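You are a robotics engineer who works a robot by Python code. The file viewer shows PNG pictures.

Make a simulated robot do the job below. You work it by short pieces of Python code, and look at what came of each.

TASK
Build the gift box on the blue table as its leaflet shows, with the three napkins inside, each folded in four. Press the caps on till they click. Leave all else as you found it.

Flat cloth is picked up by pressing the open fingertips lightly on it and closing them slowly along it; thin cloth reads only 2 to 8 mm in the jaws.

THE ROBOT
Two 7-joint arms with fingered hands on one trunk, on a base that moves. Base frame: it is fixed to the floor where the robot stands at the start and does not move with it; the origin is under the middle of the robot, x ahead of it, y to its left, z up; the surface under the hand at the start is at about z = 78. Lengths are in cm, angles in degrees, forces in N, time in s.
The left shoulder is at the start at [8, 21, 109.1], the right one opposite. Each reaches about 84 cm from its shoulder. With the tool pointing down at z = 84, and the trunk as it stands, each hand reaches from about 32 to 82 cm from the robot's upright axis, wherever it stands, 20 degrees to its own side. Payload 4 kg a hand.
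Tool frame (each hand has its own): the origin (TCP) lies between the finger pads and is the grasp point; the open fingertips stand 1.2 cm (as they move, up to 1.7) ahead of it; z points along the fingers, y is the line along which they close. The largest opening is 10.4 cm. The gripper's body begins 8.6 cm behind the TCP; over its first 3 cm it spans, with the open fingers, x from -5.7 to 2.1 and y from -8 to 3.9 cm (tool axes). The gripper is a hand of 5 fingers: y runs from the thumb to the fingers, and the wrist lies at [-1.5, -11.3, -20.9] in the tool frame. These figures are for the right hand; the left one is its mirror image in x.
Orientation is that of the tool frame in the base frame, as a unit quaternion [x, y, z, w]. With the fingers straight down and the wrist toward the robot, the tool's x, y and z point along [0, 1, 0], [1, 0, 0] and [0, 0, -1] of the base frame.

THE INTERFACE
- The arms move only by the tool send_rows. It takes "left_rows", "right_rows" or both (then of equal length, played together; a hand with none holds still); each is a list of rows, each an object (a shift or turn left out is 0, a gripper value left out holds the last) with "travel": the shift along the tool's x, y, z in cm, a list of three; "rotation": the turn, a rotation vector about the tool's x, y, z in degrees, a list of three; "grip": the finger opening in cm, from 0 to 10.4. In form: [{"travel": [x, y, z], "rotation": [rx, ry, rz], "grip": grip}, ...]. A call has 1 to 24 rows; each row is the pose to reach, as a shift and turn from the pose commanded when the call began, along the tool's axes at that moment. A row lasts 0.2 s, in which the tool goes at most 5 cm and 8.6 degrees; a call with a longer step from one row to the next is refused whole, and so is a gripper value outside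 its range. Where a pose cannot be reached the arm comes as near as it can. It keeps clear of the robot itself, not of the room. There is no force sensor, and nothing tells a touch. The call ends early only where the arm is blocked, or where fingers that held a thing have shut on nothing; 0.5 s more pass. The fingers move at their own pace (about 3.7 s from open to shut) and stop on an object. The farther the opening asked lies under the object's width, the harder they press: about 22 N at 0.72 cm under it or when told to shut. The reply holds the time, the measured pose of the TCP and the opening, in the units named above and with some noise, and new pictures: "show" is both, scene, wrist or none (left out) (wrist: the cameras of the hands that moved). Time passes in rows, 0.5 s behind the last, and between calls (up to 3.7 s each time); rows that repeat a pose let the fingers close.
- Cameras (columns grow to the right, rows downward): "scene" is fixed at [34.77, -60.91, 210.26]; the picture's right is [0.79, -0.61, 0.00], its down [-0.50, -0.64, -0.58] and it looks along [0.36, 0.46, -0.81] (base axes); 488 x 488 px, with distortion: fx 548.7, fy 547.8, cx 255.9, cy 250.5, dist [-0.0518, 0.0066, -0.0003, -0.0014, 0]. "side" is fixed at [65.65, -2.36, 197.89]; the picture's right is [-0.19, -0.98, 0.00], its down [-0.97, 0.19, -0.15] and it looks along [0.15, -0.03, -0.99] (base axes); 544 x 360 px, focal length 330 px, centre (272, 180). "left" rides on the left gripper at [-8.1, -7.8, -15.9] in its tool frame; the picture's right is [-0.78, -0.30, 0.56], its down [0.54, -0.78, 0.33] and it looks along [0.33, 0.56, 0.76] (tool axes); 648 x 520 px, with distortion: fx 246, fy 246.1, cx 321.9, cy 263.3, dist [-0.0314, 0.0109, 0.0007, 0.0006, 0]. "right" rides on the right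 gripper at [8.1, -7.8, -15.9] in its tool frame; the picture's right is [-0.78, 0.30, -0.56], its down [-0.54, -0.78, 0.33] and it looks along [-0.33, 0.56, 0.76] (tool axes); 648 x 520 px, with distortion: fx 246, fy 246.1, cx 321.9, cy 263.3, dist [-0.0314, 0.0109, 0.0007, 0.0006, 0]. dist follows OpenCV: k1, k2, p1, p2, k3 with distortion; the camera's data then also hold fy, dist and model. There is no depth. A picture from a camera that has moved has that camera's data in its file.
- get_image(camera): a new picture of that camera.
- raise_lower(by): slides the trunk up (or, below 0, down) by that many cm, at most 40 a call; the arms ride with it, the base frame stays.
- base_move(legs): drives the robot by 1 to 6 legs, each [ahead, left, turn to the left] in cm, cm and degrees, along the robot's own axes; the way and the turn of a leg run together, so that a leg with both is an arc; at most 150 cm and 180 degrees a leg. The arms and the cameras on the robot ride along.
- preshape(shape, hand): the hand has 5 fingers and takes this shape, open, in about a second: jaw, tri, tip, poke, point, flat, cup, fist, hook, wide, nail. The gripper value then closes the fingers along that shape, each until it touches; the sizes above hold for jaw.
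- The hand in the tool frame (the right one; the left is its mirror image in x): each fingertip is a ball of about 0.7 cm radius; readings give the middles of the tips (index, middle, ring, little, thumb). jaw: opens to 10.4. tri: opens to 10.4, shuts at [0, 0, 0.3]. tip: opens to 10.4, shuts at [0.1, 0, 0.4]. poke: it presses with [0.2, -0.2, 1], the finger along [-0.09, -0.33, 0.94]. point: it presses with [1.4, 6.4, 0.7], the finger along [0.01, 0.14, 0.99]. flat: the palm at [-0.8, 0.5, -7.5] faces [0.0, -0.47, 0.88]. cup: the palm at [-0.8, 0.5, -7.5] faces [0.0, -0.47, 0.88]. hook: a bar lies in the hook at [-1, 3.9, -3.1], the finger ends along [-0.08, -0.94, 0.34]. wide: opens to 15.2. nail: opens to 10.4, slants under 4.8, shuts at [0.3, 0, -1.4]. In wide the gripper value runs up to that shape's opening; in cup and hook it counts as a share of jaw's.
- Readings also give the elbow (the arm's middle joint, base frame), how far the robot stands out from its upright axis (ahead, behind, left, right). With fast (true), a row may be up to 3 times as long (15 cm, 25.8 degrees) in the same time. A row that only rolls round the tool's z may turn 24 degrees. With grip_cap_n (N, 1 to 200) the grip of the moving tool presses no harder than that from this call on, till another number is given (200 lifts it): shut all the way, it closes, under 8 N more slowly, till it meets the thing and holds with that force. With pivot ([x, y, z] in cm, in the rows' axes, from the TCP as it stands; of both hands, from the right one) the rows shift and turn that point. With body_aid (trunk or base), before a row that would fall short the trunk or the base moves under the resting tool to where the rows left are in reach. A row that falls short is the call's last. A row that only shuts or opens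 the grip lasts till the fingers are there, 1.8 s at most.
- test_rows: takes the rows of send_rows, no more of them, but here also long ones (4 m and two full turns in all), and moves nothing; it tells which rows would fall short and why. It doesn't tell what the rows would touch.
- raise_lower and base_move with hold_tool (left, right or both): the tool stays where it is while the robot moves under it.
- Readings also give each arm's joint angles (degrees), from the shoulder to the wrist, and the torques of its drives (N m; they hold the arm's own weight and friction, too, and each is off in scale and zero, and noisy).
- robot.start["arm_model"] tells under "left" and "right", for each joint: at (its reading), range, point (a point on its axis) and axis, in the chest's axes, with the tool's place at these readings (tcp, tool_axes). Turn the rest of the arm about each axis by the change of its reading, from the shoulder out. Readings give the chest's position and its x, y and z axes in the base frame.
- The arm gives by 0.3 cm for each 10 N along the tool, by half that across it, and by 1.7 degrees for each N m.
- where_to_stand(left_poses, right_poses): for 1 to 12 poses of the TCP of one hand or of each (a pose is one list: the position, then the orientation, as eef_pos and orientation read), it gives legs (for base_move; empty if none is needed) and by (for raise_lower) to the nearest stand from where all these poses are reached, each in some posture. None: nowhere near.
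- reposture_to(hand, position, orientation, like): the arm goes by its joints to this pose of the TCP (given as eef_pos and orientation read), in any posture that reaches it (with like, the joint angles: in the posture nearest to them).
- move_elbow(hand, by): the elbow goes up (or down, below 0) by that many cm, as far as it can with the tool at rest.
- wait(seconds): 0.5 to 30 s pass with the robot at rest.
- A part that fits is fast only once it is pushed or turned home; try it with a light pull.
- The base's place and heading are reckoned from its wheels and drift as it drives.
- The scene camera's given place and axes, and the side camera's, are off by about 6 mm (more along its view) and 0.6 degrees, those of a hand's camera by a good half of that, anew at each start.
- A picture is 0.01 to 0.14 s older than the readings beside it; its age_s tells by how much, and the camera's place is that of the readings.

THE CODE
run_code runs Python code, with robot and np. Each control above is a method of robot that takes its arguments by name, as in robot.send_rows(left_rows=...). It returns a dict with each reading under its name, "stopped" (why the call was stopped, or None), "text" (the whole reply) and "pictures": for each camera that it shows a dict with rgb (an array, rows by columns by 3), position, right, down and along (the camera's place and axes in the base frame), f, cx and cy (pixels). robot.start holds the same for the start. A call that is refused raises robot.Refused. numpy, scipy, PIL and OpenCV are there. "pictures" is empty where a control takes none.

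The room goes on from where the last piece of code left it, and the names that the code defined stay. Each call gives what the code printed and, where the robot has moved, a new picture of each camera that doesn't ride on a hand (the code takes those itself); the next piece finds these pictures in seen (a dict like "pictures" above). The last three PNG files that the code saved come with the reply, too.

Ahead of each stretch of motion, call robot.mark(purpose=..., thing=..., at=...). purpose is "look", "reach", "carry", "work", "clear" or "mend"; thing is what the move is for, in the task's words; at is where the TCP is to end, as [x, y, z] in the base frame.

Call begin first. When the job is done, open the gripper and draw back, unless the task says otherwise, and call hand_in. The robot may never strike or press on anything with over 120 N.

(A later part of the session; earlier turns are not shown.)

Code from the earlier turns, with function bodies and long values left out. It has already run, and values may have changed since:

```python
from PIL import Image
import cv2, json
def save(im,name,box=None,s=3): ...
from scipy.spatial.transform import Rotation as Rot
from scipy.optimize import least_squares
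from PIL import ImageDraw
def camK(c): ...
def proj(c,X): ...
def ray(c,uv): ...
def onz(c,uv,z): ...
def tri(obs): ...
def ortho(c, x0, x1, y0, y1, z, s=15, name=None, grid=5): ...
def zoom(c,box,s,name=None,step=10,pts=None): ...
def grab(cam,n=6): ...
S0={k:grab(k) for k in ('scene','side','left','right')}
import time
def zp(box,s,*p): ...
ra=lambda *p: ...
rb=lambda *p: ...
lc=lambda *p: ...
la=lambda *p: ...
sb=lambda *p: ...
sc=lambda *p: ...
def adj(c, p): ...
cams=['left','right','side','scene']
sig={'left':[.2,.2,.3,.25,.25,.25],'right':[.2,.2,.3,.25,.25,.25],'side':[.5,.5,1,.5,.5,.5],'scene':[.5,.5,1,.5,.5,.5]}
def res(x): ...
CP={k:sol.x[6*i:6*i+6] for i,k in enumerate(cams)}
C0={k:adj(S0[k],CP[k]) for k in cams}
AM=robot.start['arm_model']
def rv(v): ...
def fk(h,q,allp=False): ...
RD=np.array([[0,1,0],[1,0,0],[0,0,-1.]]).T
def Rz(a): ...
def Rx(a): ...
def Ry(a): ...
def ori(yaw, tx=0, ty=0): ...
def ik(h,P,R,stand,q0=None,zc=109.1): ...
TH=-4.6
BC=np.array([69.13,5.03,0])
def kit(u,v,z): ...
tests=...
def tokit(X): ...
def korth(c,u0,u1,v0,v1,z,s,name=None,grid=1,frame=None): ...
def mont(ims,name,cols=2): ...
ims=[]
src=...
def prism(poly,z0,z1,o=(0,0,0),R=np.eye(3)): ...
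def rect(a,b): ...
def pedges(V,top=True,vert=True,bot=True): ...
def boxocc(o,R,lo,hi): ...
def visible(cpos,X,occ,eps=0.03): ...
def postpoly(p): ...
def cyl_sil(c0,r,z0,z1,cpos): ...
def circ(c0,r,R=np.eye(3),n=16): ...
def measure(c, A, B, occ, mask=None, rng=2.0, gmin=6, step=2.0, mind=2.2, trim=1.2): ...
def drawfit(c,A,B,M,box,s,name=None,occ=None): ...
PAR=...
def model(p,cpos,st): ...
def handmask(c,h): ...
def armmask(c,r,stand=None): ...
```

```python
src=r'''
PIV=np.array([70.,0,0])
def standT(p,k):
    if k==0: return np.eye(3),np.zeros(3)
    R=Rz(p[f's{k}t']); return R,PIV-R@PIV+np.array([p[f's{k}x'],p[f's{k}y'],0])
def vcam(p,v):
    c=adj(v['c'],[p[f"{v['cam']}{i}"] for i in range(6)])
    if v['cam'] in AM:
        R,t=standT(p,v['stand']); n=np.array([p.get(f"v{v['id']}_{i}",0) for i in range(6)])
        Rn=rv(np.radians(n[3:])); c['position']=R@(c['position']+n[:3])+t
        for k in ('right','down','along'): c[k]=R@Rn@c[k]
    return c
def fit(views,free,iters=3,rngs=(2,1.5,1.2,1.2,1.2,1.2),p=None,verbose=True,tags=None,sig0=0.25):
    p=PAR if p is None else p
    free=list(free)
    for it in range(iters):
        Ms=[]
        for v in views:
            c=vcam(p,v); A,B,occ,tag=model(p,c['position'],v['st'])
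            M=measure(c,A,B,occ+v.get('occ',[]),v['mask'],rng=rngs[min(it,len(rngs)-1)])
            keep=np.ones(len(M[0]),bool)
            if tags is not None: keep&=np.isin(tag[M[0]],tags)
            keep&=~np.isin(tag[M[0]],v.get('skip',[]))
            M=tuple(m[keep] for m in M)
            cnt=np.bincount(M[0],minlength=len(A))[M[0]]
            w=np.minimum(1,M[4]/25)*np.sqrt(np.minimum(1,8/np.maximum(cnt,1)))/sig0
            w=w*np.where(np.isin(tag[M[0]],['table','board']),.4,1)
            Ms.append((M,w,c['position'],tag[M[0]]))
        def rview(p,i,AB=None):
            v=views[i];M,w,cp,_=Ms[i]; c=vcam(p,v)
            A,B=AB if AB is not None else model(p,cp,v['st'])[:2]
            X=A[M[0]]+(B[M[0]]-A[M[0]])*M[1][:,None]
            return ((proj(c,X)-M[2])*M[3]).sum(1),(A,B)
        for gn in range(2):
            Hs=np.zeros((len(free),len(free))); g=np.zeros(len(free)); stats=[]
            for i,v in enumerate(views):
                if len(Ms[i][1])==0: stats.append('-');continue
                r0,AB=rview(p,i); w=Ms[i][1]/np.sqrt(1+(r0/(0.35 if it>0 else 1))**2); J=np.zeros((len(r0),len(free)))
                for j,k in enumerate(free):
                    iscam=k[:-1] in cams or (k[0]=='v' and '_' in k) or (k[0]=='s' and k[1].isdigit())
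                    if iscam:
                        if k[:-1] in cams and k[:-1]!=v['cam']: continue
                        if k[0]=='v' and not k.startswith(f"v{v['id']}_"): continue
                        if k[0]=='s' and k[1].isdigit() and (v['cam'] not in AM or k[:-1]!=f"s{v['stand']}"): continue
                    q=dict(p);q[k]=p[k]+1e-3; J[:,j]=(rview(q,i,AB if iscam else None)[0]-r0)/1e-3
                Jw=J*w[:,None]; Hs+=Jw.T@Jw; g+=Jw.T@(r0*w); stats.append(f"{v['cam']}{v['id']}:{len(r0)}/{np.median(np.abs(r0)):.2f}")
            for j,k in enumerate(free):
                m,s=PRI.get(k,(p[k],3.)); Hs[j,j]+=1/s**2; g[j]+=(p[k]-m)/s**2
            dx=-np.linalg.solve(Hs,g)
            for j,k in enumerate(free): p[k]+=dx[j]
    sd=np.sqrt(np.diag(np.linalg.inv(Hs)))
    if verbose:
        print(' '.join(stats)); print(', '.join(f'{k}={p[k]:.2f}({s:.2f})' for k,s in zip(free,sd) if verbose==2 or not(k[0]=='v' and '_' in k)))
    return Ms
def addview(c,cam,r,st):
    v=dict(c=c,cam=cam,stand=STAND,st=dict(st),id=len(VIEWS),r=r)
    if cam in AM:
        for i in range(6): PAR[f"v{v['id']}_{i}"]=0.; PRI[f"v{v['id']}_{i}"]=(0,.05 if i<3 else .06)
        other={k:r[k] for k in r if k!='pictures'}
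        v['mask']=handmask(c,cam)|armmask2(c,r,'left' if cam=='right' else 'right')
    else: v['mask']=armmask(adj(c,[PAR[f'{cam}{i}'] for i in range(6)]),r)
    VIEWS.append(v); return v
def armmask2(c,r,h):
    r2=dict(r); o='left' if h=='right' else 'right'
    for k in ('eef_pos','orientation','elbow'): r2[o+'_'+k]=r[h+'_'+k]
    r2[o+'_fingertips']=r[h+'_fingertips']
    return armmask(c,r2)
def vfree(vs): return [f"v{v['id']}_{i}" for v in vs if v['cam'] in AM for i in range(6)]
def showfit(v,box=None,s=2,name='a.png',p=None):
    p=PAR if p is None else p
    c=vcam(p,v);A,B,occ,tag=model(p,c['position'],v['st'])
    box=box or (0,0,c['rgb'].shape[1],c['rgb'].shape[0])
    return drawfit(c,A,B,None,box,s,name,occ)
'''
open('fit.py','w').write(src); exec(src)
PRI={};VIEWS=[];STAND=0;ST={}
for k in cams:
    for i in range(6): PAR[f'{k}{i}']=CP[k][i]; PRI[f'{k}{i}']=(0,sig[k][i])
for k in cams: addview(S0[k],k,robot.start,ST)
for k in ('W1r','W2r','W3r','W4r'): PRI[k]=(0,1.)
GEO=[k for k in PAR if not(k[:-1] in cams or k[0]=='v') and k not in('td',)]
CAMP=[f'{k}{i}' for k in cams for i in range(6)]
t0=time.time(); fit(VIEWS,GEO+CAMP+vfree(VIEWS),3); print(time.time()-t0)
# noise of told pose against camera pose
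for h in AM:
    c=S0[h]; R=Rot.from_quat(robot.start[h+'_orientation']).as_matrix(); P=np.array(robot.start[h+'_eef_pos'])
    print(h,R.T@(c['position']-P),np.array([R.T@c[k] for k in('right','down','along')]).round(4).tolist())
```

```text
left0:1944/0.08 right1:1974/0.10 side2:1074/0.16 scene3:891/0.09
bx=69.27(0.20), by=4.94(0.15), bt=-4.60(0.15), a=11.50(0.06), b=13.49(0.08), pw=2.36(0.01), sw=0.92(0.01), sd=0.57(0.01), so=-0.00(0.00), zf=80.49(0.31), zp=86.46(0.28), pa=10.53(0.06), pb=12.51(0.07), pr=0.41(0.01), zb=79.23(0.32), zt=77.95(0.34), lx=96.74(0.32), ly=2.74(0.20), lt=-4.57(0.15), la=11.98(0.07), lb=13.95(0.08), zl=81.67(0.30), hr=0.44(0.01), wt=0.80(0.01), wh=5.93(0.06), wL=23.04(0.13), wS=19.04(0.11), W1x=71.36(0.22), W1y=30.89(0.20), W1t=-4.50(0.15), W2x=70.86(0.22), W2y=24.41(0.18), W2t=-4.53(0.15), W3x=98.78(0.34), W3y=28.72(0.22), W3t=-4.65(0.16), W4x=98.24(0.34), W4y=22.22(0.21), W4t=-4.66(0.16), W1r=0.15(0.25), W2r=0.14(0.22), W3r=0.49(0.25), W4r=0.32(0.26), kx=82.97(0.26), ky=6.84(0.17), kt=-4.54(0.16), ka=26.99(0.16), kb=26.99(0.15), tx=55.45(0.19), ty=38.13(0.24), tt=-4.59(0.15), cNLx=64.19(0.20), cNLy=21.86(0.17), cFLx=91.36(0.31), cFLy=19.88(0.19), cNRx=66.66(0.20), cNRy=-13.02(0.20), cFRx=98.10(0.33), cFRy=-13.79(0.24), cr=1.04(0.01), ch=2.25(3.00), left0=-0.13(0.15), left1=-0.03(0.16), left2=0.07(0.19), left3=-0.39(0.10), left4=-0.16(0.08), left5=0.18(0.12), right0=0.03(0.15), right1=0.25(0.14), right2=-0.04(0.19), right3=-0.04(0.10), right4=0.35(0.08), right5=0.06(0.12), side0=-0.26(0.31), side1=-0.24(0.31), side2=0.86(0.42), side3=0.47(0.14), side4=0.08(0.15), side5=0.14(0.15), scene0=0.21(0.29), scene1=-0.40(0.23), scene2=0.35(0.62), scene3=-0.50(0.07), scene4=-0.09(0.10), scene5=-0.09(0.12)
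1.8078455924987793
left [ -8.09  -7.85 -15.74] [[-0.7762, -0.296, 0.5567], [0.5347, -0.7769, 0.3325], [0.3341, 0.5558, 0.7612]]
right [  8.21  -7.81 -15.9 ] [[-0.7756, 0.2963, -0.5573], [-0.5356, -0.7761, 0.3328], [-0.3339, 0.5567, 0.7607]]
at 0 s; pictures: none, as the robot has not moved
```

```python
src=r'''
from scipy.spatial.transform import Slerp
MOUNT={'right':(np.array([8.1,-7.8,-15.9]),np.array([[-0.7759,0.2962,-0.5570],[-0.5352,-0.7765,0.3327],[-0.3340,0.5562,0.7610]]))}
MOUNT['left']=(MOUNT['right'][0]*[-1,1,1],MOUNT['right'][1]*np.array([[1,-1,-1],[-1,1,1],[-1,1,1]]))
LAST=robot.start; CMD={}; GRIP={'left':10.4,'right':10.4}; MLOG=[]
def orth(R): U,S,Vt=np.linalg.svd(R); return U@Vt
def campose(h,c):
    Rc=np.array([c['right'],c['down'],c['along']]).T; R=orth(Rc@MOUNT[h][1]); return np.array(c['position'])-R@MOUNT[h][0],R
def told(h):
    return campose(h,robot.get_image(camera=h)['pictures'][h])
def toW(P,R): Rs,t=standT(PAR,STAND); return Rs@P+t,Rs@R
def toT(P,R): Rs,t=standT(PAR,STAND); return Rs.T@(np.asarray(P,float)-t),Rs.T@R
def now(h): return toW(*told(h))
def sync(*hs):
    for h in hs or AM: CMD[h]=told(h)
def cmdW(h): return toW(*CMD[h])
def ang(Ra,Rb): return np.degrees(np.linalg.norm(Rot.from_matrix(Ra.T@Rb).as_rotvec()))
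def densify(P0,R0,g0,wps,v,w,blend):
    # wps: (P,R[,grip[,speed]]) in the told frame -> dense path with time in rows
    Ps=[P0];Rs=[R0];gs=[g0];T=[0.]
    for wp in wps:
        P,R=wp[0],wp[1]; g=wp[2] if len(wp)>2 and wp[2] is not None else gs[-1]; vv=wp[3] if len(wp)>3 else v
        T.append(T[-1]+max(np.linalg.norm(P-Ps[-1])/vv,ang(Rs[-1],R)/w,1e-3)); Ps.append(P);Rs.append(R);gs.append(g)
    return np.array(T),np.array(Ps),Rot.from_matrix(np.array(Rs)),np.array(gs)
def sample(path,n,blend):
    T,Ps,Rs,gs=path; sl=Slerp(T,Rs); out=[]
    for k in range(1,n+1):
        t=T[-1]*k/n; b=min(blend*T[-1]/n,t,T[-1]-t); ts=np.clip(t+b*np.linspace(-1,1,5),0,T[-1])
        P=np.array([np.interp(ts,T,Ps[:,i]).mean() for i in range(3)]); R=sl(ts).mean().as_matrix()
        out.append((P,R,float(np.interp(t,T,gs))))
    return out
def mkrows(h,poses):
    P0,R0=CMD[h]; rows=[]
    for P,R,g in poses:
        row=dict(travel=[float(x) for x in R0.T@(P-P0)],rotation=[float(x) for x in np.degrees(Rot.from_matrix(R0.T@R).as_rotvec())])
        if g is not None: row['grip']=float(g)
        rows.append(row)
    return rows
def brief(r,hs):
    s=f"t={r['clock']} stopped={r['stopped']}"
    for h in hs:
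        P,R=now(h); Pc,Rc=cmdW(h)
        s+=f"\n {h}: P={P.round(2)} err={(P-Pc).round(2)} rot={np.degrees(Rot.from_matrix(R@Rc.T).as_rotvec()).round(2)} open={r[h+'_opening']} q={np.round(r[h+'_joint angles']).astype(int).tolist()}"
    return s
def play(poses,quiet=False,**kw):
    global LAST
    n=len(next(iter(poses.values())))
    nch=int(np.ceil(n/24)); size=int(np.ceil(n/nch))
    for i in range(0,n,size):
        args={h+'_rows':mkrows(h,ps[i:i+size]) for h,ps in poses.items()}
        r=robot.send_rows(**args,**kw); LAST=r
        for h,ps in poses.items():
            P,R,g=ps[min(i+size,n)-1]; CMD[h]=(P,R)
            if g is not None: GRIP[h]=g
            Rt=Rot.from_quat(r[h+'_orientation']).as_matrix(); Pc,Rc=told(h)
            MLOG.append((h,Rc.T@(np.array(r[h+'_eef_pos'])-Pc),np.degrees(Rot.from_matrix(Rc.T@Rt).as_rotvec())))
        if r['stopped'] or 'short' in r['text']:
            print('!!',r['text'][-600:] if not r['stopped'] else r['stopped']); break
    if not quiet: print(brief(r,poses))
    return r
def plan(left=None,right=None,v=4.5,w=7.5,blend=1.0,nmin=1,hold=0):
    paths={}
    for h,wps in (('left',left),('right',right)):
        if wps is None: continue
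        wps=[toT(wp[0],wp[1])+tuple(wp[2:]) for wp in wps]
        paths[h]=densify(*CMD[h],GRIP[h],wps,v,w,blend)
    n=max(nmin,int(np.ceil(max(p[0][-1] for p in paths.values())-1e-6)))
    poses={}
    for h,p in paths.items():
        ps=sample(p,n,blend); ps+= [ps[-1]]*hold
        if np.ptp(p[3])<1e-9: ps=[(P,R,None) for P,R,g in ps]
        poses[h]=ps
    return poses
def go(left=None,right=None,v=4.5,w=7.5,blend=1.0,nmin=1,hold=0,test=False,quiet=False,**kw):
    poses=plan(left,right,v,w,blend,nmin,hold)
    if test:
        n=len(next(iter(poses.values()))); idx=np.unique(np.linspace(0,n-1,min(n,24)).round().astype(int))
        r=robot.test_rows(**{h+'_rows':mkrows(h,[ps[i] for i in idx]) for h,ps in poses.items()}); print(n,'rows;',r['text']); return r
    return play(poses,quiet,**kw)
def grip(quiet=False,n=1,**kw):
    poses={h:[CMD[h]+(kw.pop(h),)]*n for h in list(AM) if h in kw}
    return play(poses,quiet,**kw)
def snap(cs=cams,n=3,st=None):
    r=dict(LAST)
    for h in AM:
        P,R=now(h); r[h+'_eef_pos']=P; r[h+'_orientation']=Rot.from_matrix(R).as_quat(); r[h+'_elbow']=toW(np.array(r[h+'_elbow']),np.eye(3))[0]
    return [addview(grab(k,n),k,r,ST if st is None else st) for k in cs]
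def newstand():
    global STAND
    STAND+=1
    for k,s in (('x',2),('y',2),('t',2)):
        PAR[f's{STAND}{k}']=PAR.get(f's{STAND-1}{k}',0.); PRI[f's{STAND}{k}']=(PAR[f's{STAND}{k}'],s)
    sync()
def sfree(k=None): k=STAND if k is None else k; return [f's{k}x',f's{k}y',f's{k}t']
def mark(purpose,thing,at): robot.mark(purpose=purpose,thing=thing,at=[float(round(x,1)) for x in toT(np.array(at,float),np.eye(3))[0]])
'''
open('mot.py','w').write(src); exec(src)
for h in AM:
    P,R=told(h); print(h,P,np.degrees(Rot.from_matrix(R@RD.T).as_rotvec()))
mark('reach','long wall of the gift box',[78.7,31.9,104])
r=robot.base_move(legs=[[26.3,6.5,-4.5]]); LAST=r
print(r['text'])
newstand()
V1=snap()
showfit(V1[0],name='a.png');showfit(V1[1],name='b.png')
```

```text
left [ 49.98  30.12 104.03] [-0.26 -0.06  0.19]
right [ 55.73  -6.75 104.11] [-0.1   0.22  0.03]
clock: 2.2
left_eef_pos: [79.26, 31.31, 104.37]
left_orientation: [0.734, 0.679, -0.001, 0.002]
left_opening: 10.36
left_shape: jaw
left_fingertips: [[-0.63, 5.79, 0.37], [1.02, 5.92, 0.42], [2.77, 5.97, -0.02], [4.3, 5.76, -1.84], [-0.03, -5.93, 0.25]]
left_joint angles: [60.9, 87.9, -51.3, 99.1, 72.1, -97.4, 30.1]
left_joint torques: [-1.02, 14.13, 4.46, -0.94, -0.44, 0.71, 0.01]
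left_elbow: [52.3, 51.5, 106.8]
right_eef_pos: [81.92, -5.99, 104.26]
right_orientation: [0.735, 0.678, -0.002, 0.001]
right_opening: 10.36
right_shape: jaw
right_fingertips: [[0.57, 5.78, 0.33], [-1.15, 5.92, 0.48], [-2.82, 5.92, -0.04], [-4.31, 5.68, -1.93], [0.02, -5.95, 0.22]]
right_joint angles: [-51.1, 83.9, 46.0, 85.4, -61.4, -98.6, -19.6]
right_joint torques: [1.48, 11.85, -3.93, -0.65, 0.45, 1.19, 0.15]
right_elbow: [52.9, 6.3, 104.5]
trunk travel left (down, up): [-46.6, 37.4]
robot x, y, heading: [27.27, 5.51, -4.8]
stands out: [63.0, 27.0, 55.0, 30.0]
chest position: [27.35, 5.54, 109.1]
chest axes: [[0.9966, -0.0818, -0.0011], [0.0818, 0.9966, -0.0011], [0.0012, 0.001, 1.0]]
at 2 s; pictures: scene, side, a.png, b.png
```

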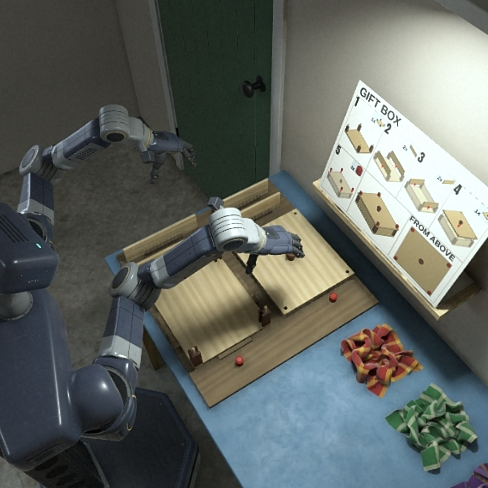

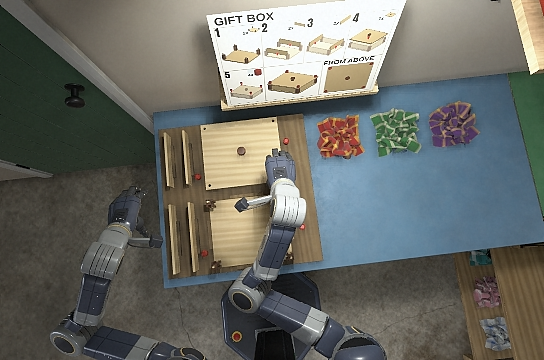

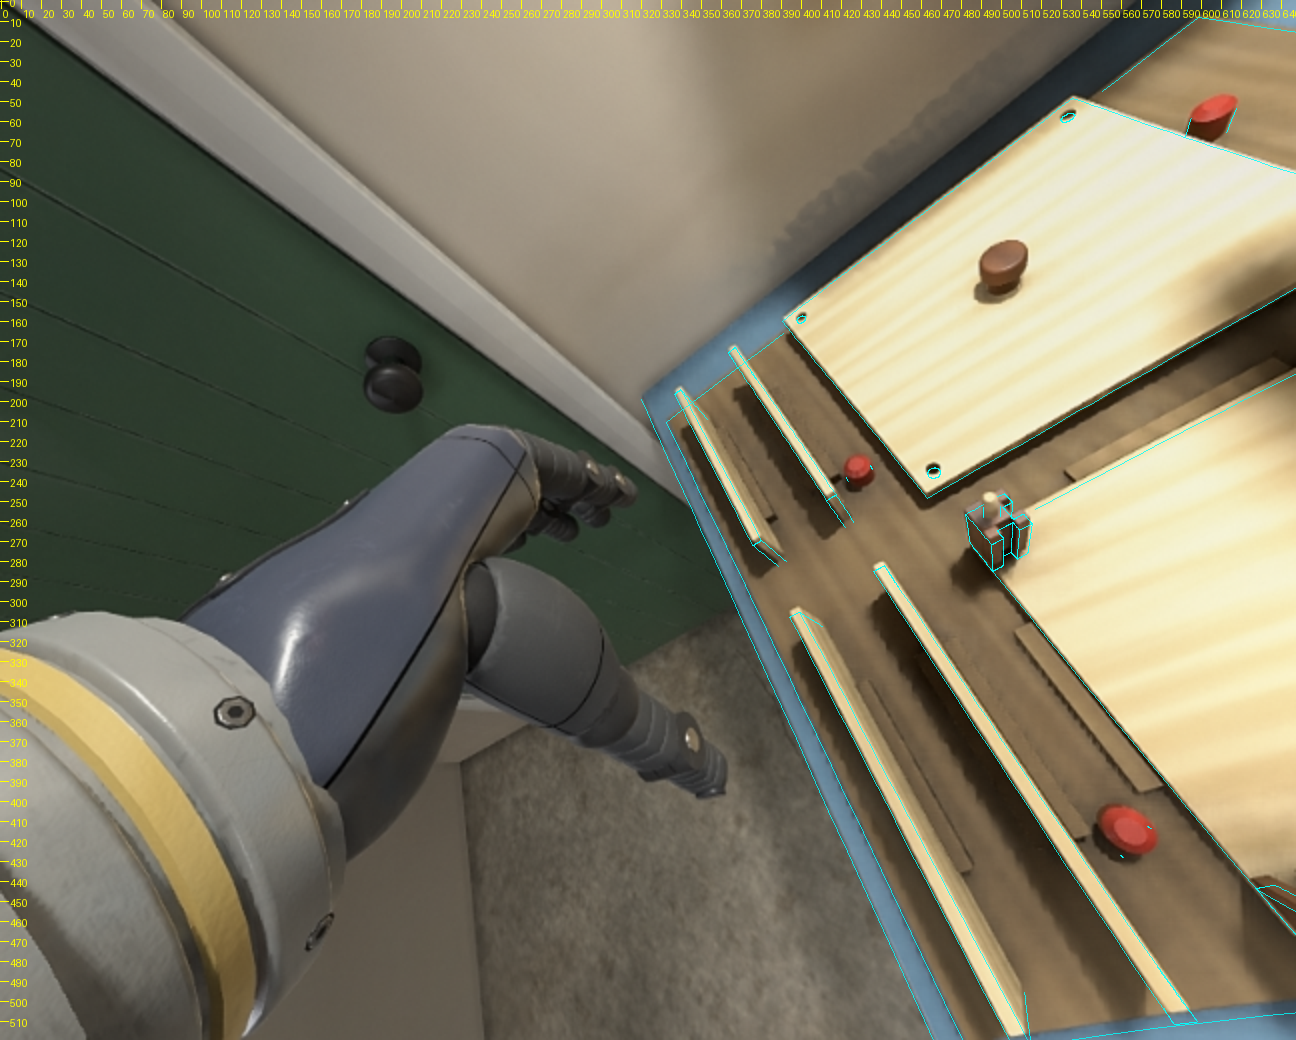

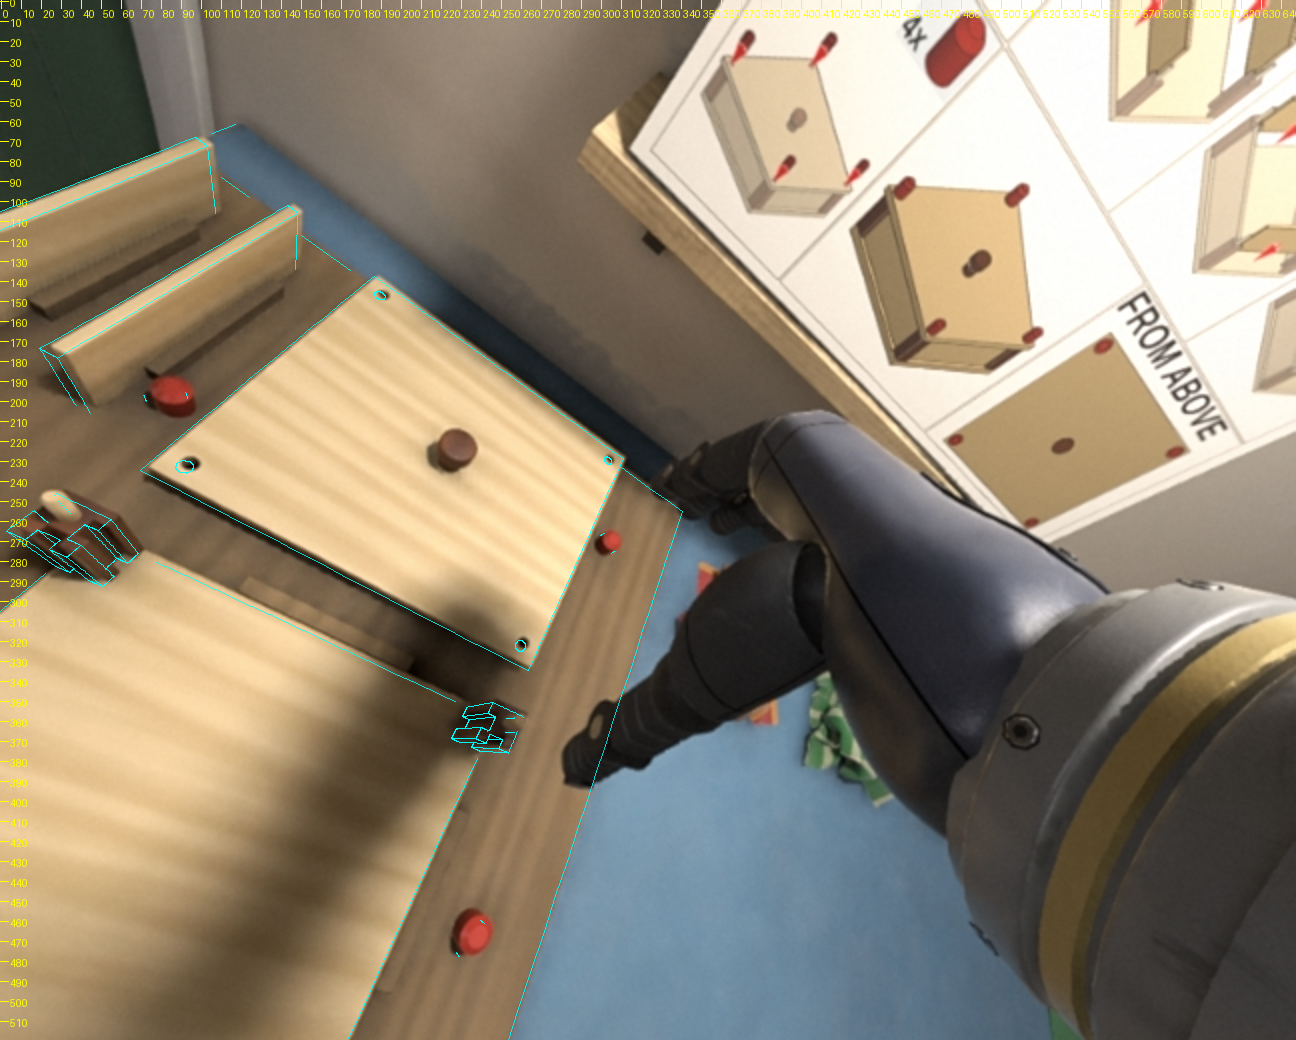

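```python
fit(V1[:2],sfree(),4,rngs=(4,3,2,1.5))
fit(VIEWS,GEO+CAMP+vfree(VIEWS)+sfree(),2,rngs=(1.5,1.2))
TH=PAR['bt'];BC=np.array([PAR['bx'],PAR['by'],0])
ROBS=(np.array([66,-27,98.]),ori(45+TH))
w2=np.array([PAR['W2x'],PAR['W2y'],0]); Rw=ori(-90+PAR['W2t'])
go(left=[(w2+[0,0,97],ori(-75+TH),4),(w2+[0,0,89],Rw,3.2)],right=[ROBS],test=True)
```

```text
left4:1978/0.18 right5:1194/0.20
s1x=-0.31(0.00), s1y=0.13(0.00), s1t=0.11(0.01)
left0:1959/0.08 right1:1976/0.11 side2:1079/0.16 scene3:914/0.09 left4:1988/0.09 right5:1191/0.09 side6:930/0.16 scene7:715/0.10
bx=69.29(0.20), by=4.90(0.15), bt=-4.59(0.15), a=11.50(0.06), b=13.50(0.07), pw=2.36(0.01), sw=0.93(0.01), sd=0.59(0.01), so=0.00(0.00), zf=80.47(0.30), zp=86.44(0.28), pa=10.53(0.06), pb=12.52(0.07), pr=0.41(0.00), zb=79.20(0.31), zt=77.91(0.32), lx=96.78(0.31), ly=2.69(0.19), lt=-4.58(0.15), la=11.98(0.07), lb=13.96(0.08), zl=81.65(0.30), hr=0.46(0.01), wt=0.79(0.01), wh=5.92(0.05), wL=23.05(0.13), wS=19.06(0.11), W1x=71.41(0.22), W1y=30.88(0.19), W1t=-4.53(0.15), W2x=70.88(0.21), W2y=24.35(0.17), W2t=-4.54(0.15), W3x=98.84(0.33), W3y=28.69(0.22), W3t=-4.65(0.15), W4x=98.33(0.33), W4y=22.20(0.20), W4t=-4.63(0.15), W1r=0.19(0.15), W2r=-0.17(0.13), W3r=0.40(0.17), W4r=0.36(0.16), kx=83.01(0.25), ky=6.80(0.17), kt=-4.55(0.15), ka=27.01(0.15), kb=27.01(0.15), tx=55.47(0.19), ty=38.11(0.22), tt=-4.60(0.15), cNLx=64.14(0.19), cNLy=21.76(0.16), cFLx=91.44(0.30), cFLy=19.86(0.19), cNRx=66.69(0.19), cNRy=-13.07(0.19), cFRx=98.11(0.32), cFRy=-13.83(0.23), cr=1.03(0.01), ch=2.72(2.99), left0=-0.12(0.15), left1=-0.06(0.15), left2=0.05(0.19), left3=-0.40(0.09), left4=-0.18(0.07), left5=0.18(0.12), right0=0.02(0.14), right1=0.27(0.14), right2=-0.01(0.19), right3=-0.04(0.09), right4=0.40(0.07), right5=0.07(0.12), side0=-0.40(0.26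), side1=-0.18(0.28), side2=0.78(0.41), side3=0.52(0.11), side4=0.17(0.12), side5=0.14(0.15), scene0=0.24(0.28), scene1=-0.37(0.20), scene2=0.28(0.61), scene3=-0.50(0.05), scene4=-0.08(0.09), scene5=-0.07(0.12), s1x=-0.31(0.16), s1y=0.12(0.09), s1t=0.12(0.06)
13 rows; every row is in reach
left fingertips at the last pose, as now bent (base frame): [[70.3, 18.4, 88.9], [72.0, 18.2, 88.8], [73.7, 17.9, 89.2], [75.2, 18.1, 91.1], [71.9, 30.0, 89.0]]
right fingertips at the last pose, as now bent (base frame): [[70.4, -23.1, 97.6], [71.5, -24.3, 97.5], [72.6, -25.6, 97.9], [73.5, -26.9, 99.8], [61.8, -31.1, 97.8]]
at 2 s; pictures: scene, side
```

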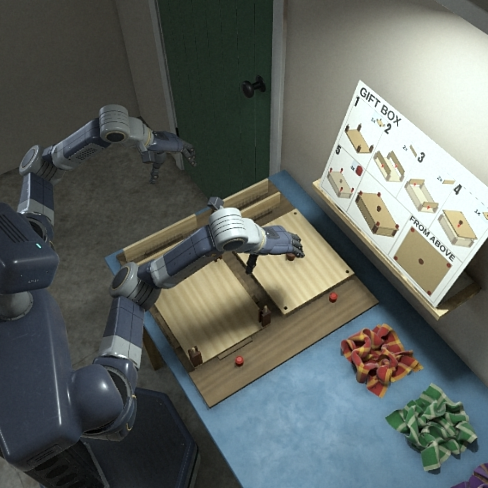

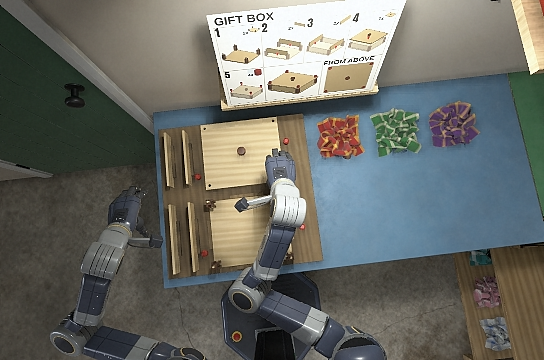

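```python
def W(h,g): return cmdW(h)+(g,)
mark('reach','long wall of the gift box',w2+[0,0,83.6])
r=go(left=[W('left',3.2),(w2+[0,0,97],ori(-75+TH)),(w2+[0,0,88.5],Rw)],right=[ROBS])
print(r['left_fingertips'],r['right_fingertips'])
V2=snap()
fit(VIEWS,GEO+CAMP+vfree(VIEWS)+sfree(),3,rngs=(3,1.5,1.2))
showfit(V2[0],name='a.png');showfit(V2[1],name='b.png')
```

```text
t=6.0 stopped=None
 left: P=[71.   24.37 88.45] err=[ 0.13  0.02 -0.05] rot=[0.15 0.13 0.3 ] open=3.18 q=[60, 65, -62, 94, 98, -99, -57]
 right: P=[ 66.12 -27.11  97.93] err=[ 0.12 -0.11 -0.07] rot=[-0.07 -0.17 -0.07] open=10.36 q=[-22, 110, 83, 106, -81, -113, -123]
[[-0.6, 2.26, 0.42], [1.08, 2.35, 0.4], [2.66, 2.36, -0.03], [4.27, 2.58, -1.21], [0.0, -2.41, 0.31]] [[0.57, 5.78, 0.33], [-1.15, 5.92, 0.48], [-2.82, 5.92, -0.04], [-4.31, 5.68, -1.93], [0.02, -5.95, 0.22]]
left0:1945/0.08 right1:1972/0.11 side2:1064/0.16 scene3:927/0.10 left4:1978/0.10 right5:1184/0.09 side6:911/0.15 scene7:728/0.11 left8:1294/0.26 right9:1171/0.22 side10:853/0.16 scene11:824/0.09
bx=69.10(0.06), by=4.84(0.06), bt=-4.67(0.08), a=11.49(0.02), b=13.50(0.02), pw=2.36(0.00), sw=0.93(0.01), sd=0.59(0.00), so=0.00(0.00), zf=80.52(0.17), zp=86.48(0.17), pa=10.52(0.01), pb=12.52(0.02), pr=0.41(0.00), zb=79.21(0.17), zt=77.95(0.18), lx=96.56(0.08), ly=2.60(0.09), lt=-4.65(0.09), la=11.97(0.02), lb=13.96(0.02), zl=81.69(0.17), hr=0.45(0.00), wt=0.80(0.00), wh=5.94(0.03), wL=23.02(0.03), wS=19.03(0.03), W1x=71.25(0.06), W1y=30.80(0.06), W1t=-4.65(0.09), W2x=70.72(0.06), W2y=24.29(0.06), W2t=-4.62(0.09), W3x=98.65(0.08), W3y=28.57(0.09), W3t=-4.74(0.09), W4x=98.13(0.08), W4y=22.10(0.09), W4t=-4.71(0.09), W1r=-0.01(0.14), W2r=-0.19(0.12), W3r=0.21(0.16), W4r=0.38(0.14), kx=82.83(0.07), ky=6.76(0.07), kt=-4.61(0.09), ka=27.01(0.04), kb=27.08(0.04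), tx=55.32(0.07), ty=38.05(0.07), tt=-4.67(0.09), cNLx=64.25(0.06), cNLy=21.81(0.06), cFLx=91.29(0.08), cFLy=19.79(0.08), cNRx=66.46(0.07), cNRy=-13.12(0.07), cFRx=97.88(0.09), cFRy=-13.93(0.10), cr=1.03(0.01), ch=2.19(2.99), left0=-0.11(0.10), left1=0.03(0.07), left2=-0.07(0.13), left3=-0.38(0.05), left4=-0.09(0.05), left5=0.24(0.07), right0=0.03(0.10), right1=0.39(0.07), right2=-0.12(0.13), right3=-0.20(0.06), right4=0.38(0.05), right5=0.07(0.07), side0=-0.28(0.21), side1=-0.25(0.19), side2=0.74(0.20), side3=0.40(0.09), side4=0.16(0.10), side5=0.21(0.09), scene0=0.19(0.15), scene1=-0.20(0.15), scene2=0.19(0.22), scene3=-0.48(0.04), scene4=-0.10(0.06), scene5=0.00(0.07), s1x=-0.30(0.05), s1y=0.07(0.05), s1t=0.09(0.05)
at 6 s; pictures: scene, side, a.png, b.png
```

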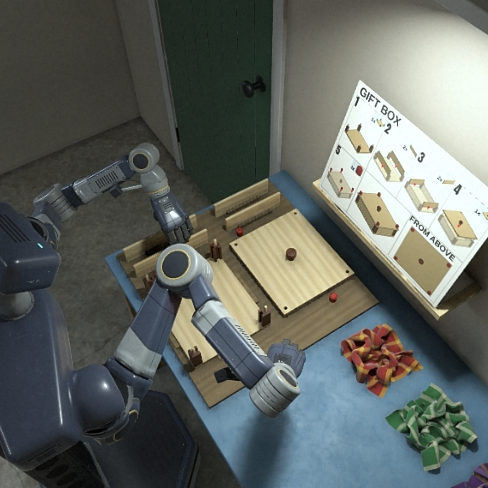

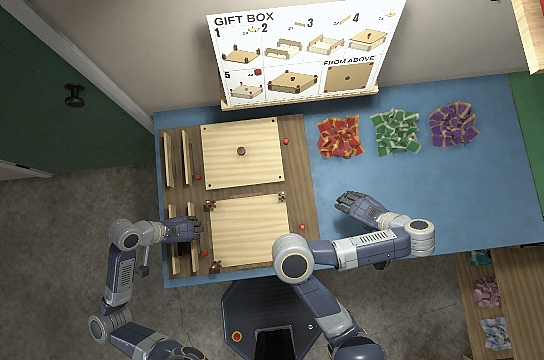

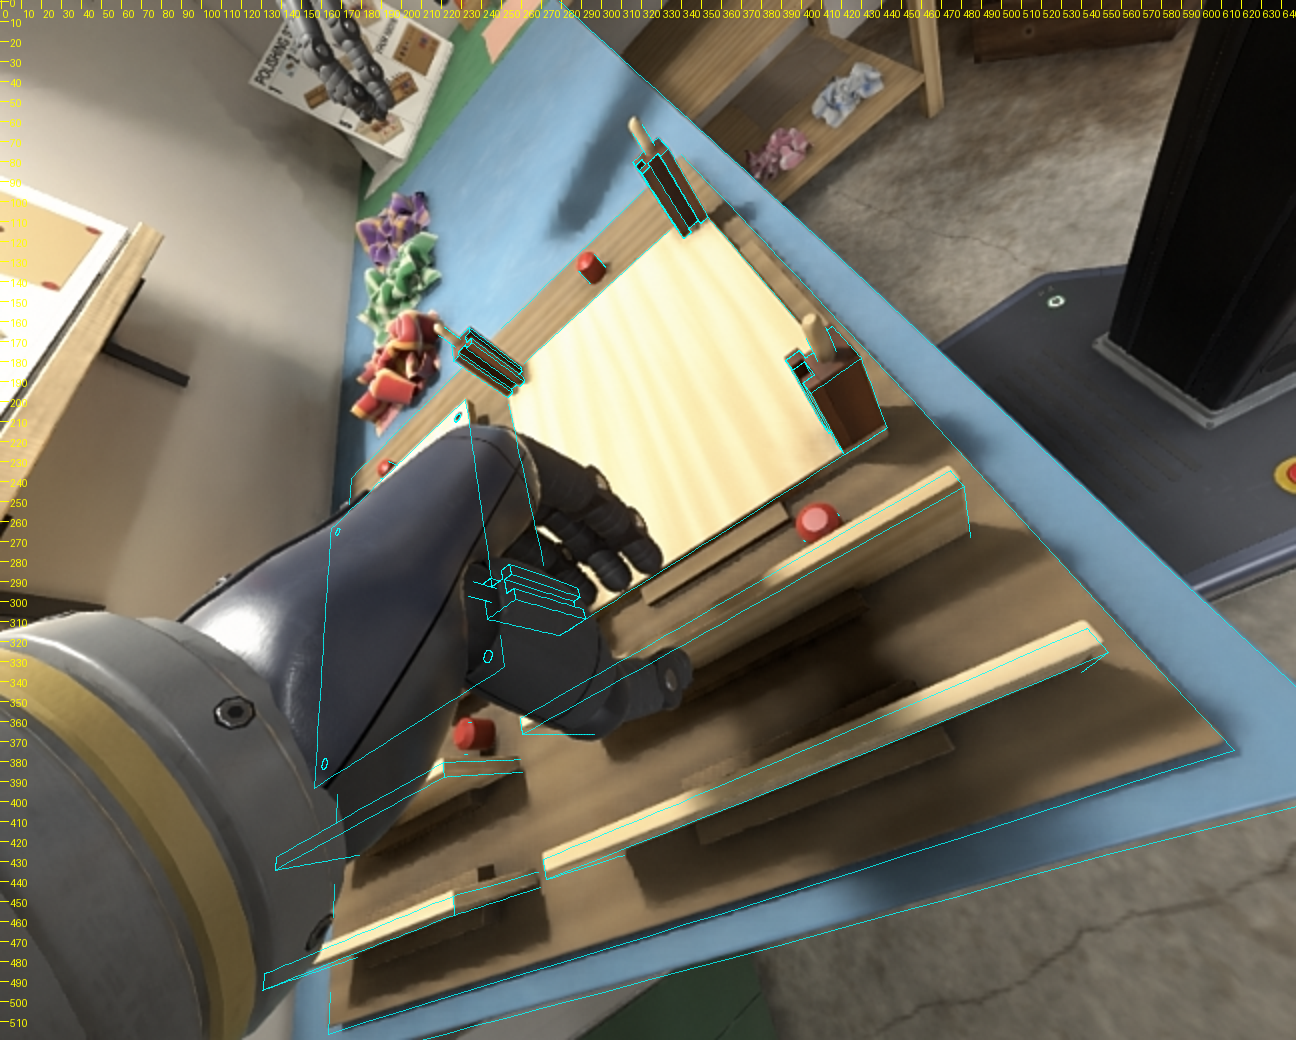

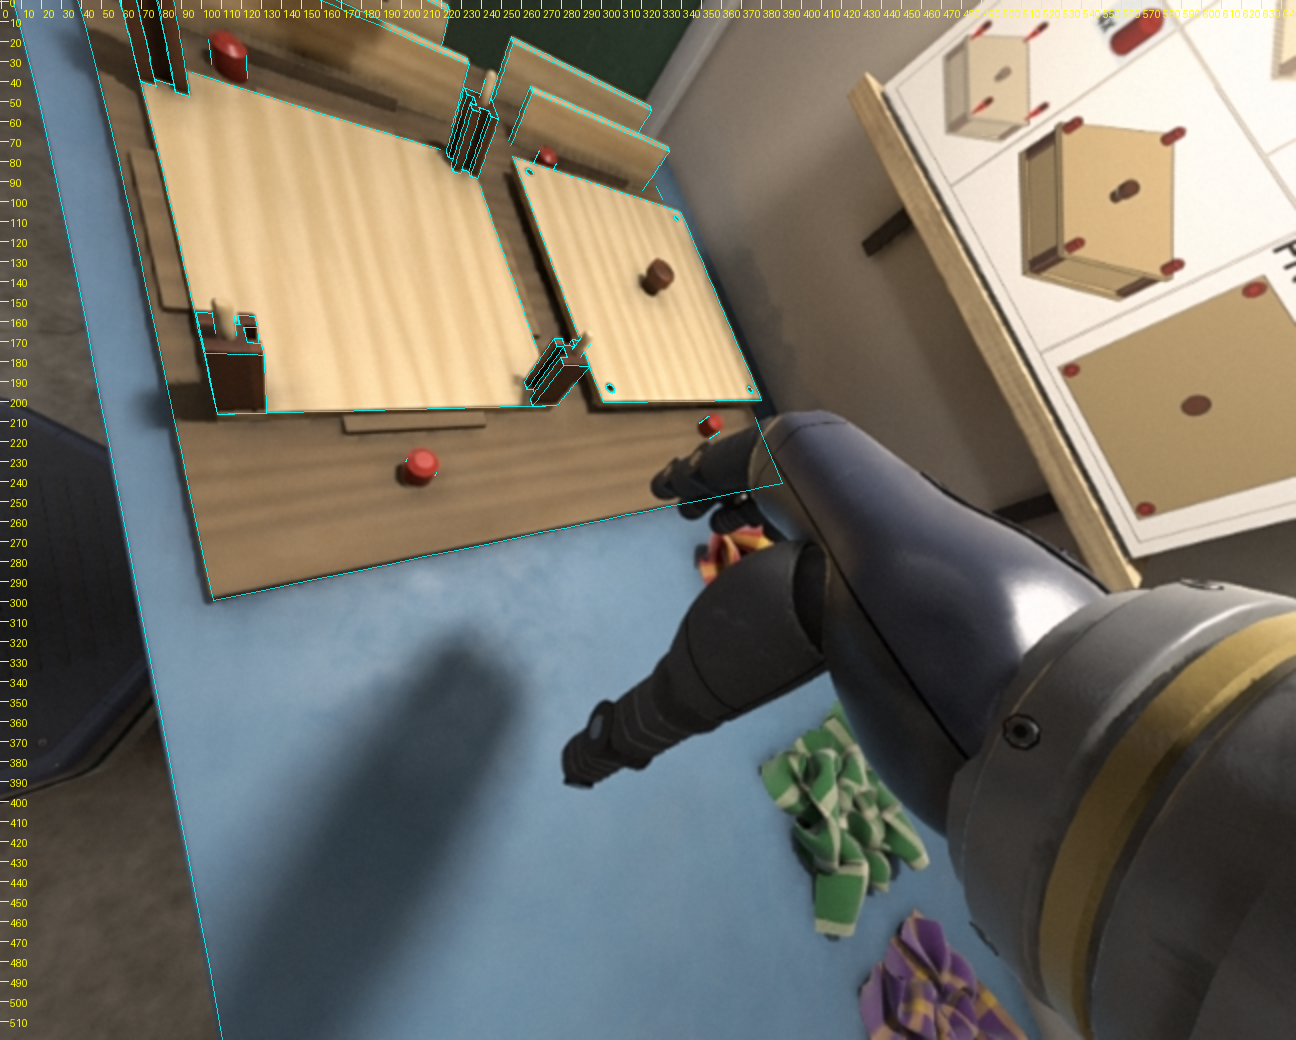

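```python
def loosefit(v,rngs=(7,5,4,3,2,1.5),tags=None):
    ks=vfree([v]); old={k:PRI[k] for k in ks}
    for k in ks: PRI[k]=(0,1.)
    fit([v],ks,len(rngs),rngs=rngs,verbose=2,tags=tags); PRI.update(old)
loosefit(V2[0]); loosefit(V2[1],(2,1.5))
showfit(V2[0],name='a.png')
```

```text
left8:2009/0.31
v8_0=0.14(0.01), v8_1=0.34(0.01), v8_2=0.03(0.01), v8_3=-0.16(0.02), v8_4=0.18(0.02), v8_5=-0.07(0.01)
right9:1462/0.21
v9_0=-0.01(0.01), v9_1=-0.21(0.01), v9_2=-0.06(0.02), v9_3=-0.05(0.02), v9_4=0.04(0.02), v9_5=-0.03(0.01)
at 6 s; pictures: a.png
```

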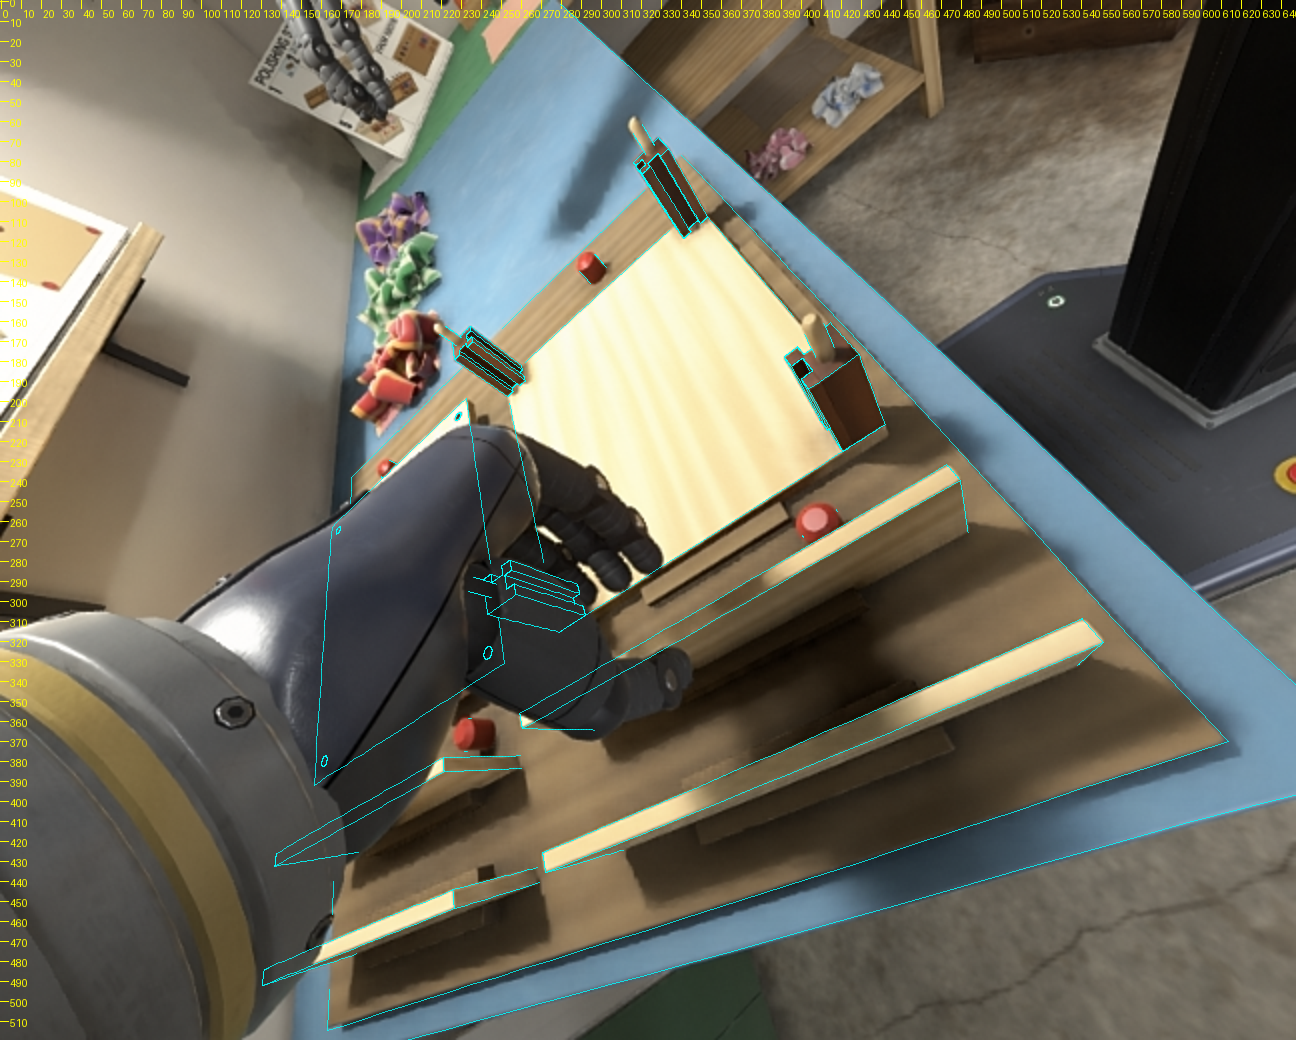

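```python
def tool2px(h,X,p=None):
    p=PAR if p is None else p
    c=dict(S0[h]); c['position']=MOUNT[h][0]; c['right'],c['down'],c['along']=orth(MOUNT[h][1])
    return proj(adj(c,[p[f'{h}{i}'] for i in range(6)]),X)
def handmask(c,h,r=None):
    r=r or LAST
    palm=np.array([(372,225),(390,203),(415,202),(470,232),(560,285),(648,290),(648,520),(540,520),(465,420),(410,335),(372,275)])
    kn=np.array([(385,205),(375,225),(385,285),(420,285)]); th=np.array([(400,268),(350,290),(345,330),(355,365),(410,340)])
    if h=='left': palm=palm*[-1,1]+[646,5]; kn=kn*[-1,1]+[646,5]; th=th*[-1,1]+[646,5]
    m=np.zeros((520,648),np.uint8); cv2.fillPoly(m,[palm.astype(np.int32)],1)
    tips=np.array(r[h+'_fingertips']); uv=tool2px(h,tips); uv2=tool2px(h,tips+np.array([[0,.6,-2.5]]*4+[[0,-1.6,-2.5]]))
    ring=lambda p,rad:p+rad*np.c_[np.cos(np.arange(8)*.785),np.sin(np.arange(8)*.785)]
    cv2.fillConvexPoly(m,cv2.convexHull(np.concatenate([kn]+[ring(p,11) for p in uv[:4]]+[ring(p,13) for p in uv2[:4]]).astype(np.int32)),1)
    cv2.fillConvexPoly(m,cv2.convexHull(np.concatenate([th,ring(uv[4],13),ring(uv2[4],16)]).astype(np.int32)),1)
    return cv2.dilate(m,np.ones((7,7),np.uint8))>0
for v in VIEWS:
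    if v['cam'] in AM: v['mask']=handmask(v['c'],v['cam'],v['r'])|armmask2(v['c'],v['r'],'left' if v['cam']=='right' else 'right')
GEO=[k for k in GEO if k!='ch']; PAR['ch']=2.1
for k in ('left','right'):
    for i in range(3): PRI[f'{k}{i}']=(0,.3)
fit(VIEWS,GEO+CAMP+vfree(VIEWS)+sfree(),3,rngs=(1.5,1.5,1.2),verbose=2)
ims=[]
for v in (VIEWS[0],VIEWS[1],V2[0]):
    h=v['cam'];c=dict(v['c']);c['rgb']=(255*(c['rgb']/255.)**.6).astype(np.uint8)
    ims.append(zoom(c,(260,215,390,405),4,pts=tool2px(h,np.array(v['r'][h+'_fingertips']))))
mont(ims,'a.png',3)
c=dict(V2[0]['c']);c['rgb']=np.where(V2[0]['mask'][...,None],c['rgb']//2+[100,0,0],c['rgb']).astype(np.uint8);save(c,'b.png',None,1.5)
```

```text
left0:1947/0.08 right1:1943/0.12 side2:1079/0.16 scene3:900/0.09 left4:1985/0.10 right5:1172/0.10 side6:927/0.16 scene7:707/0.10 left8:1985/0.20 right9:1456/0.18 side10:868/0.16 scene11:805/0.09
bx=68.86(0.06), by=4.81(0.06), bt=-4.62(0.08), a=11.47(0.02), b=13.47(0.02), pw=2.36(0.00), sw=0.92(0.01), sd=0.58(0.00), so=0.00(0.00), zf=80.60(0.20), zp=86.55(0.20), pa=10.50(0.01), pb=12.49(0.02), pr=0.41(0.00), zb=79.33(0.21), zt=78.08(0.21), lx=96.27(0.07), ly=2.59(0.08), lt=-4.61(0.08), la=11.94(0.02), lb=13.93(0.02), zl=81.78(0.20), hr=0.45(0.00), wt=0.78(0.00), wh=5.92(0.02), wL=23.01(0.03), wS=19.00(0.03), W1x=70.97(0.06), W1y=30.72(0.06), W1t=-4.63(0.09), W2x=70.45(0.06), W2y=24.21(0.06), W2t=-4.58(0.09), W3x=98.32(0.08), W3y=28.50(0.08), W3t=-4.70(0.09), W4x=97.81(0.07), W4y=22.06(0.08), W4t=-4.64(0.09), W1r=0.18(0.09), W2r=-0.16(0.12), W3r=0.34(0.10), W4r=0.55(0.12), kx=82.54(0.06), ky=6.70(0.07), kt=-4.62(0.09), ka=26.93(0.04), kb=26.95(0.04), tx=55.08(0.06), ty=37.93(0.06), tt=-4.64(0.09), cNLx=64.04(0.05), cNLy=21.71(0.07), cFLx=90.94(0.07), cFLy=19.70(0.08), cNRx=66.27(0.07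), cNRy=-13.14(0.07), cFRx=97.59(0.09), cFRy=-13.90(0.10), cr=1.03(0.01), left0=0.02(0.12), left1=0.14(0.08), left2=-0.22(0.15), left3=-0.33(0.05), left4=-0.12(0.04), left5=0.18(0.06), right0=-0.00(0.12), right1=0.59(0.08), right2=-0.21(0.16), right3=-0.12(0.05), right4=0.37(0.05), right5=0.06(0.06), side0=-0.24(0.20), side1=-0.01(0.19), side2=0.88(0.22), side3=0.40(0.09), side4=0.17(0.09), side5=0.16(0.09), scene0=0.06(0.15), scene1=-0.14(0.17), scene2=0.32(0.23), scene3=-0.50(0.04), scene4=-0.13(0.06), scene5=-0.03(0.07), v0_0=0.00(0.04), v0_1=0.01(0.04), v0_2=-0.05(0.03), v0_3=0.05(0.04), v0_4=0.04(0.04), v0_5=0.00(0.05), v1_0=-0.01(0.04), v1_1=-0.01(0.04), v1_2=0.04(0.03), v1_3=0.02(0.04), v1_4=-0.04(0.04), v1_5=-0.00(0.05), v4_0=-0.00(0.04), v4_1=-0.00(0.04), v4_2=-0.01(0.03), v4_3=0.06(0.04), v4_4=0.03(0.04), v4_5=0.04(0.04), v5_0=0.01(0.04), v5_1=0.02(0.04), v5_2=-0.02(0.03), v5_3=0.00(0.04), v5_4=-0.06(0.04), v5_5=0.02(0.04), v8_0=-0.00(0.05), v8_1=0.01(0.05), v8_2=0.06(0.03), v8_3=-0.06(0.04), v8_4=0.09(0.04), v8_5=-0.04(0.04), v9_0=-0.00(0.05), v9_1=-0.02(0.05), v9_2=-0.03(0.03), v9_3=-0.09(0.04), v9_4=0.05(0.04), v9_5=-0.03(0.04), s1x=-0.37(0.05), s1y=0.07(0.05), s1t=0.09(0.05)
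at 6 s; pictures: a.png, b.png
```

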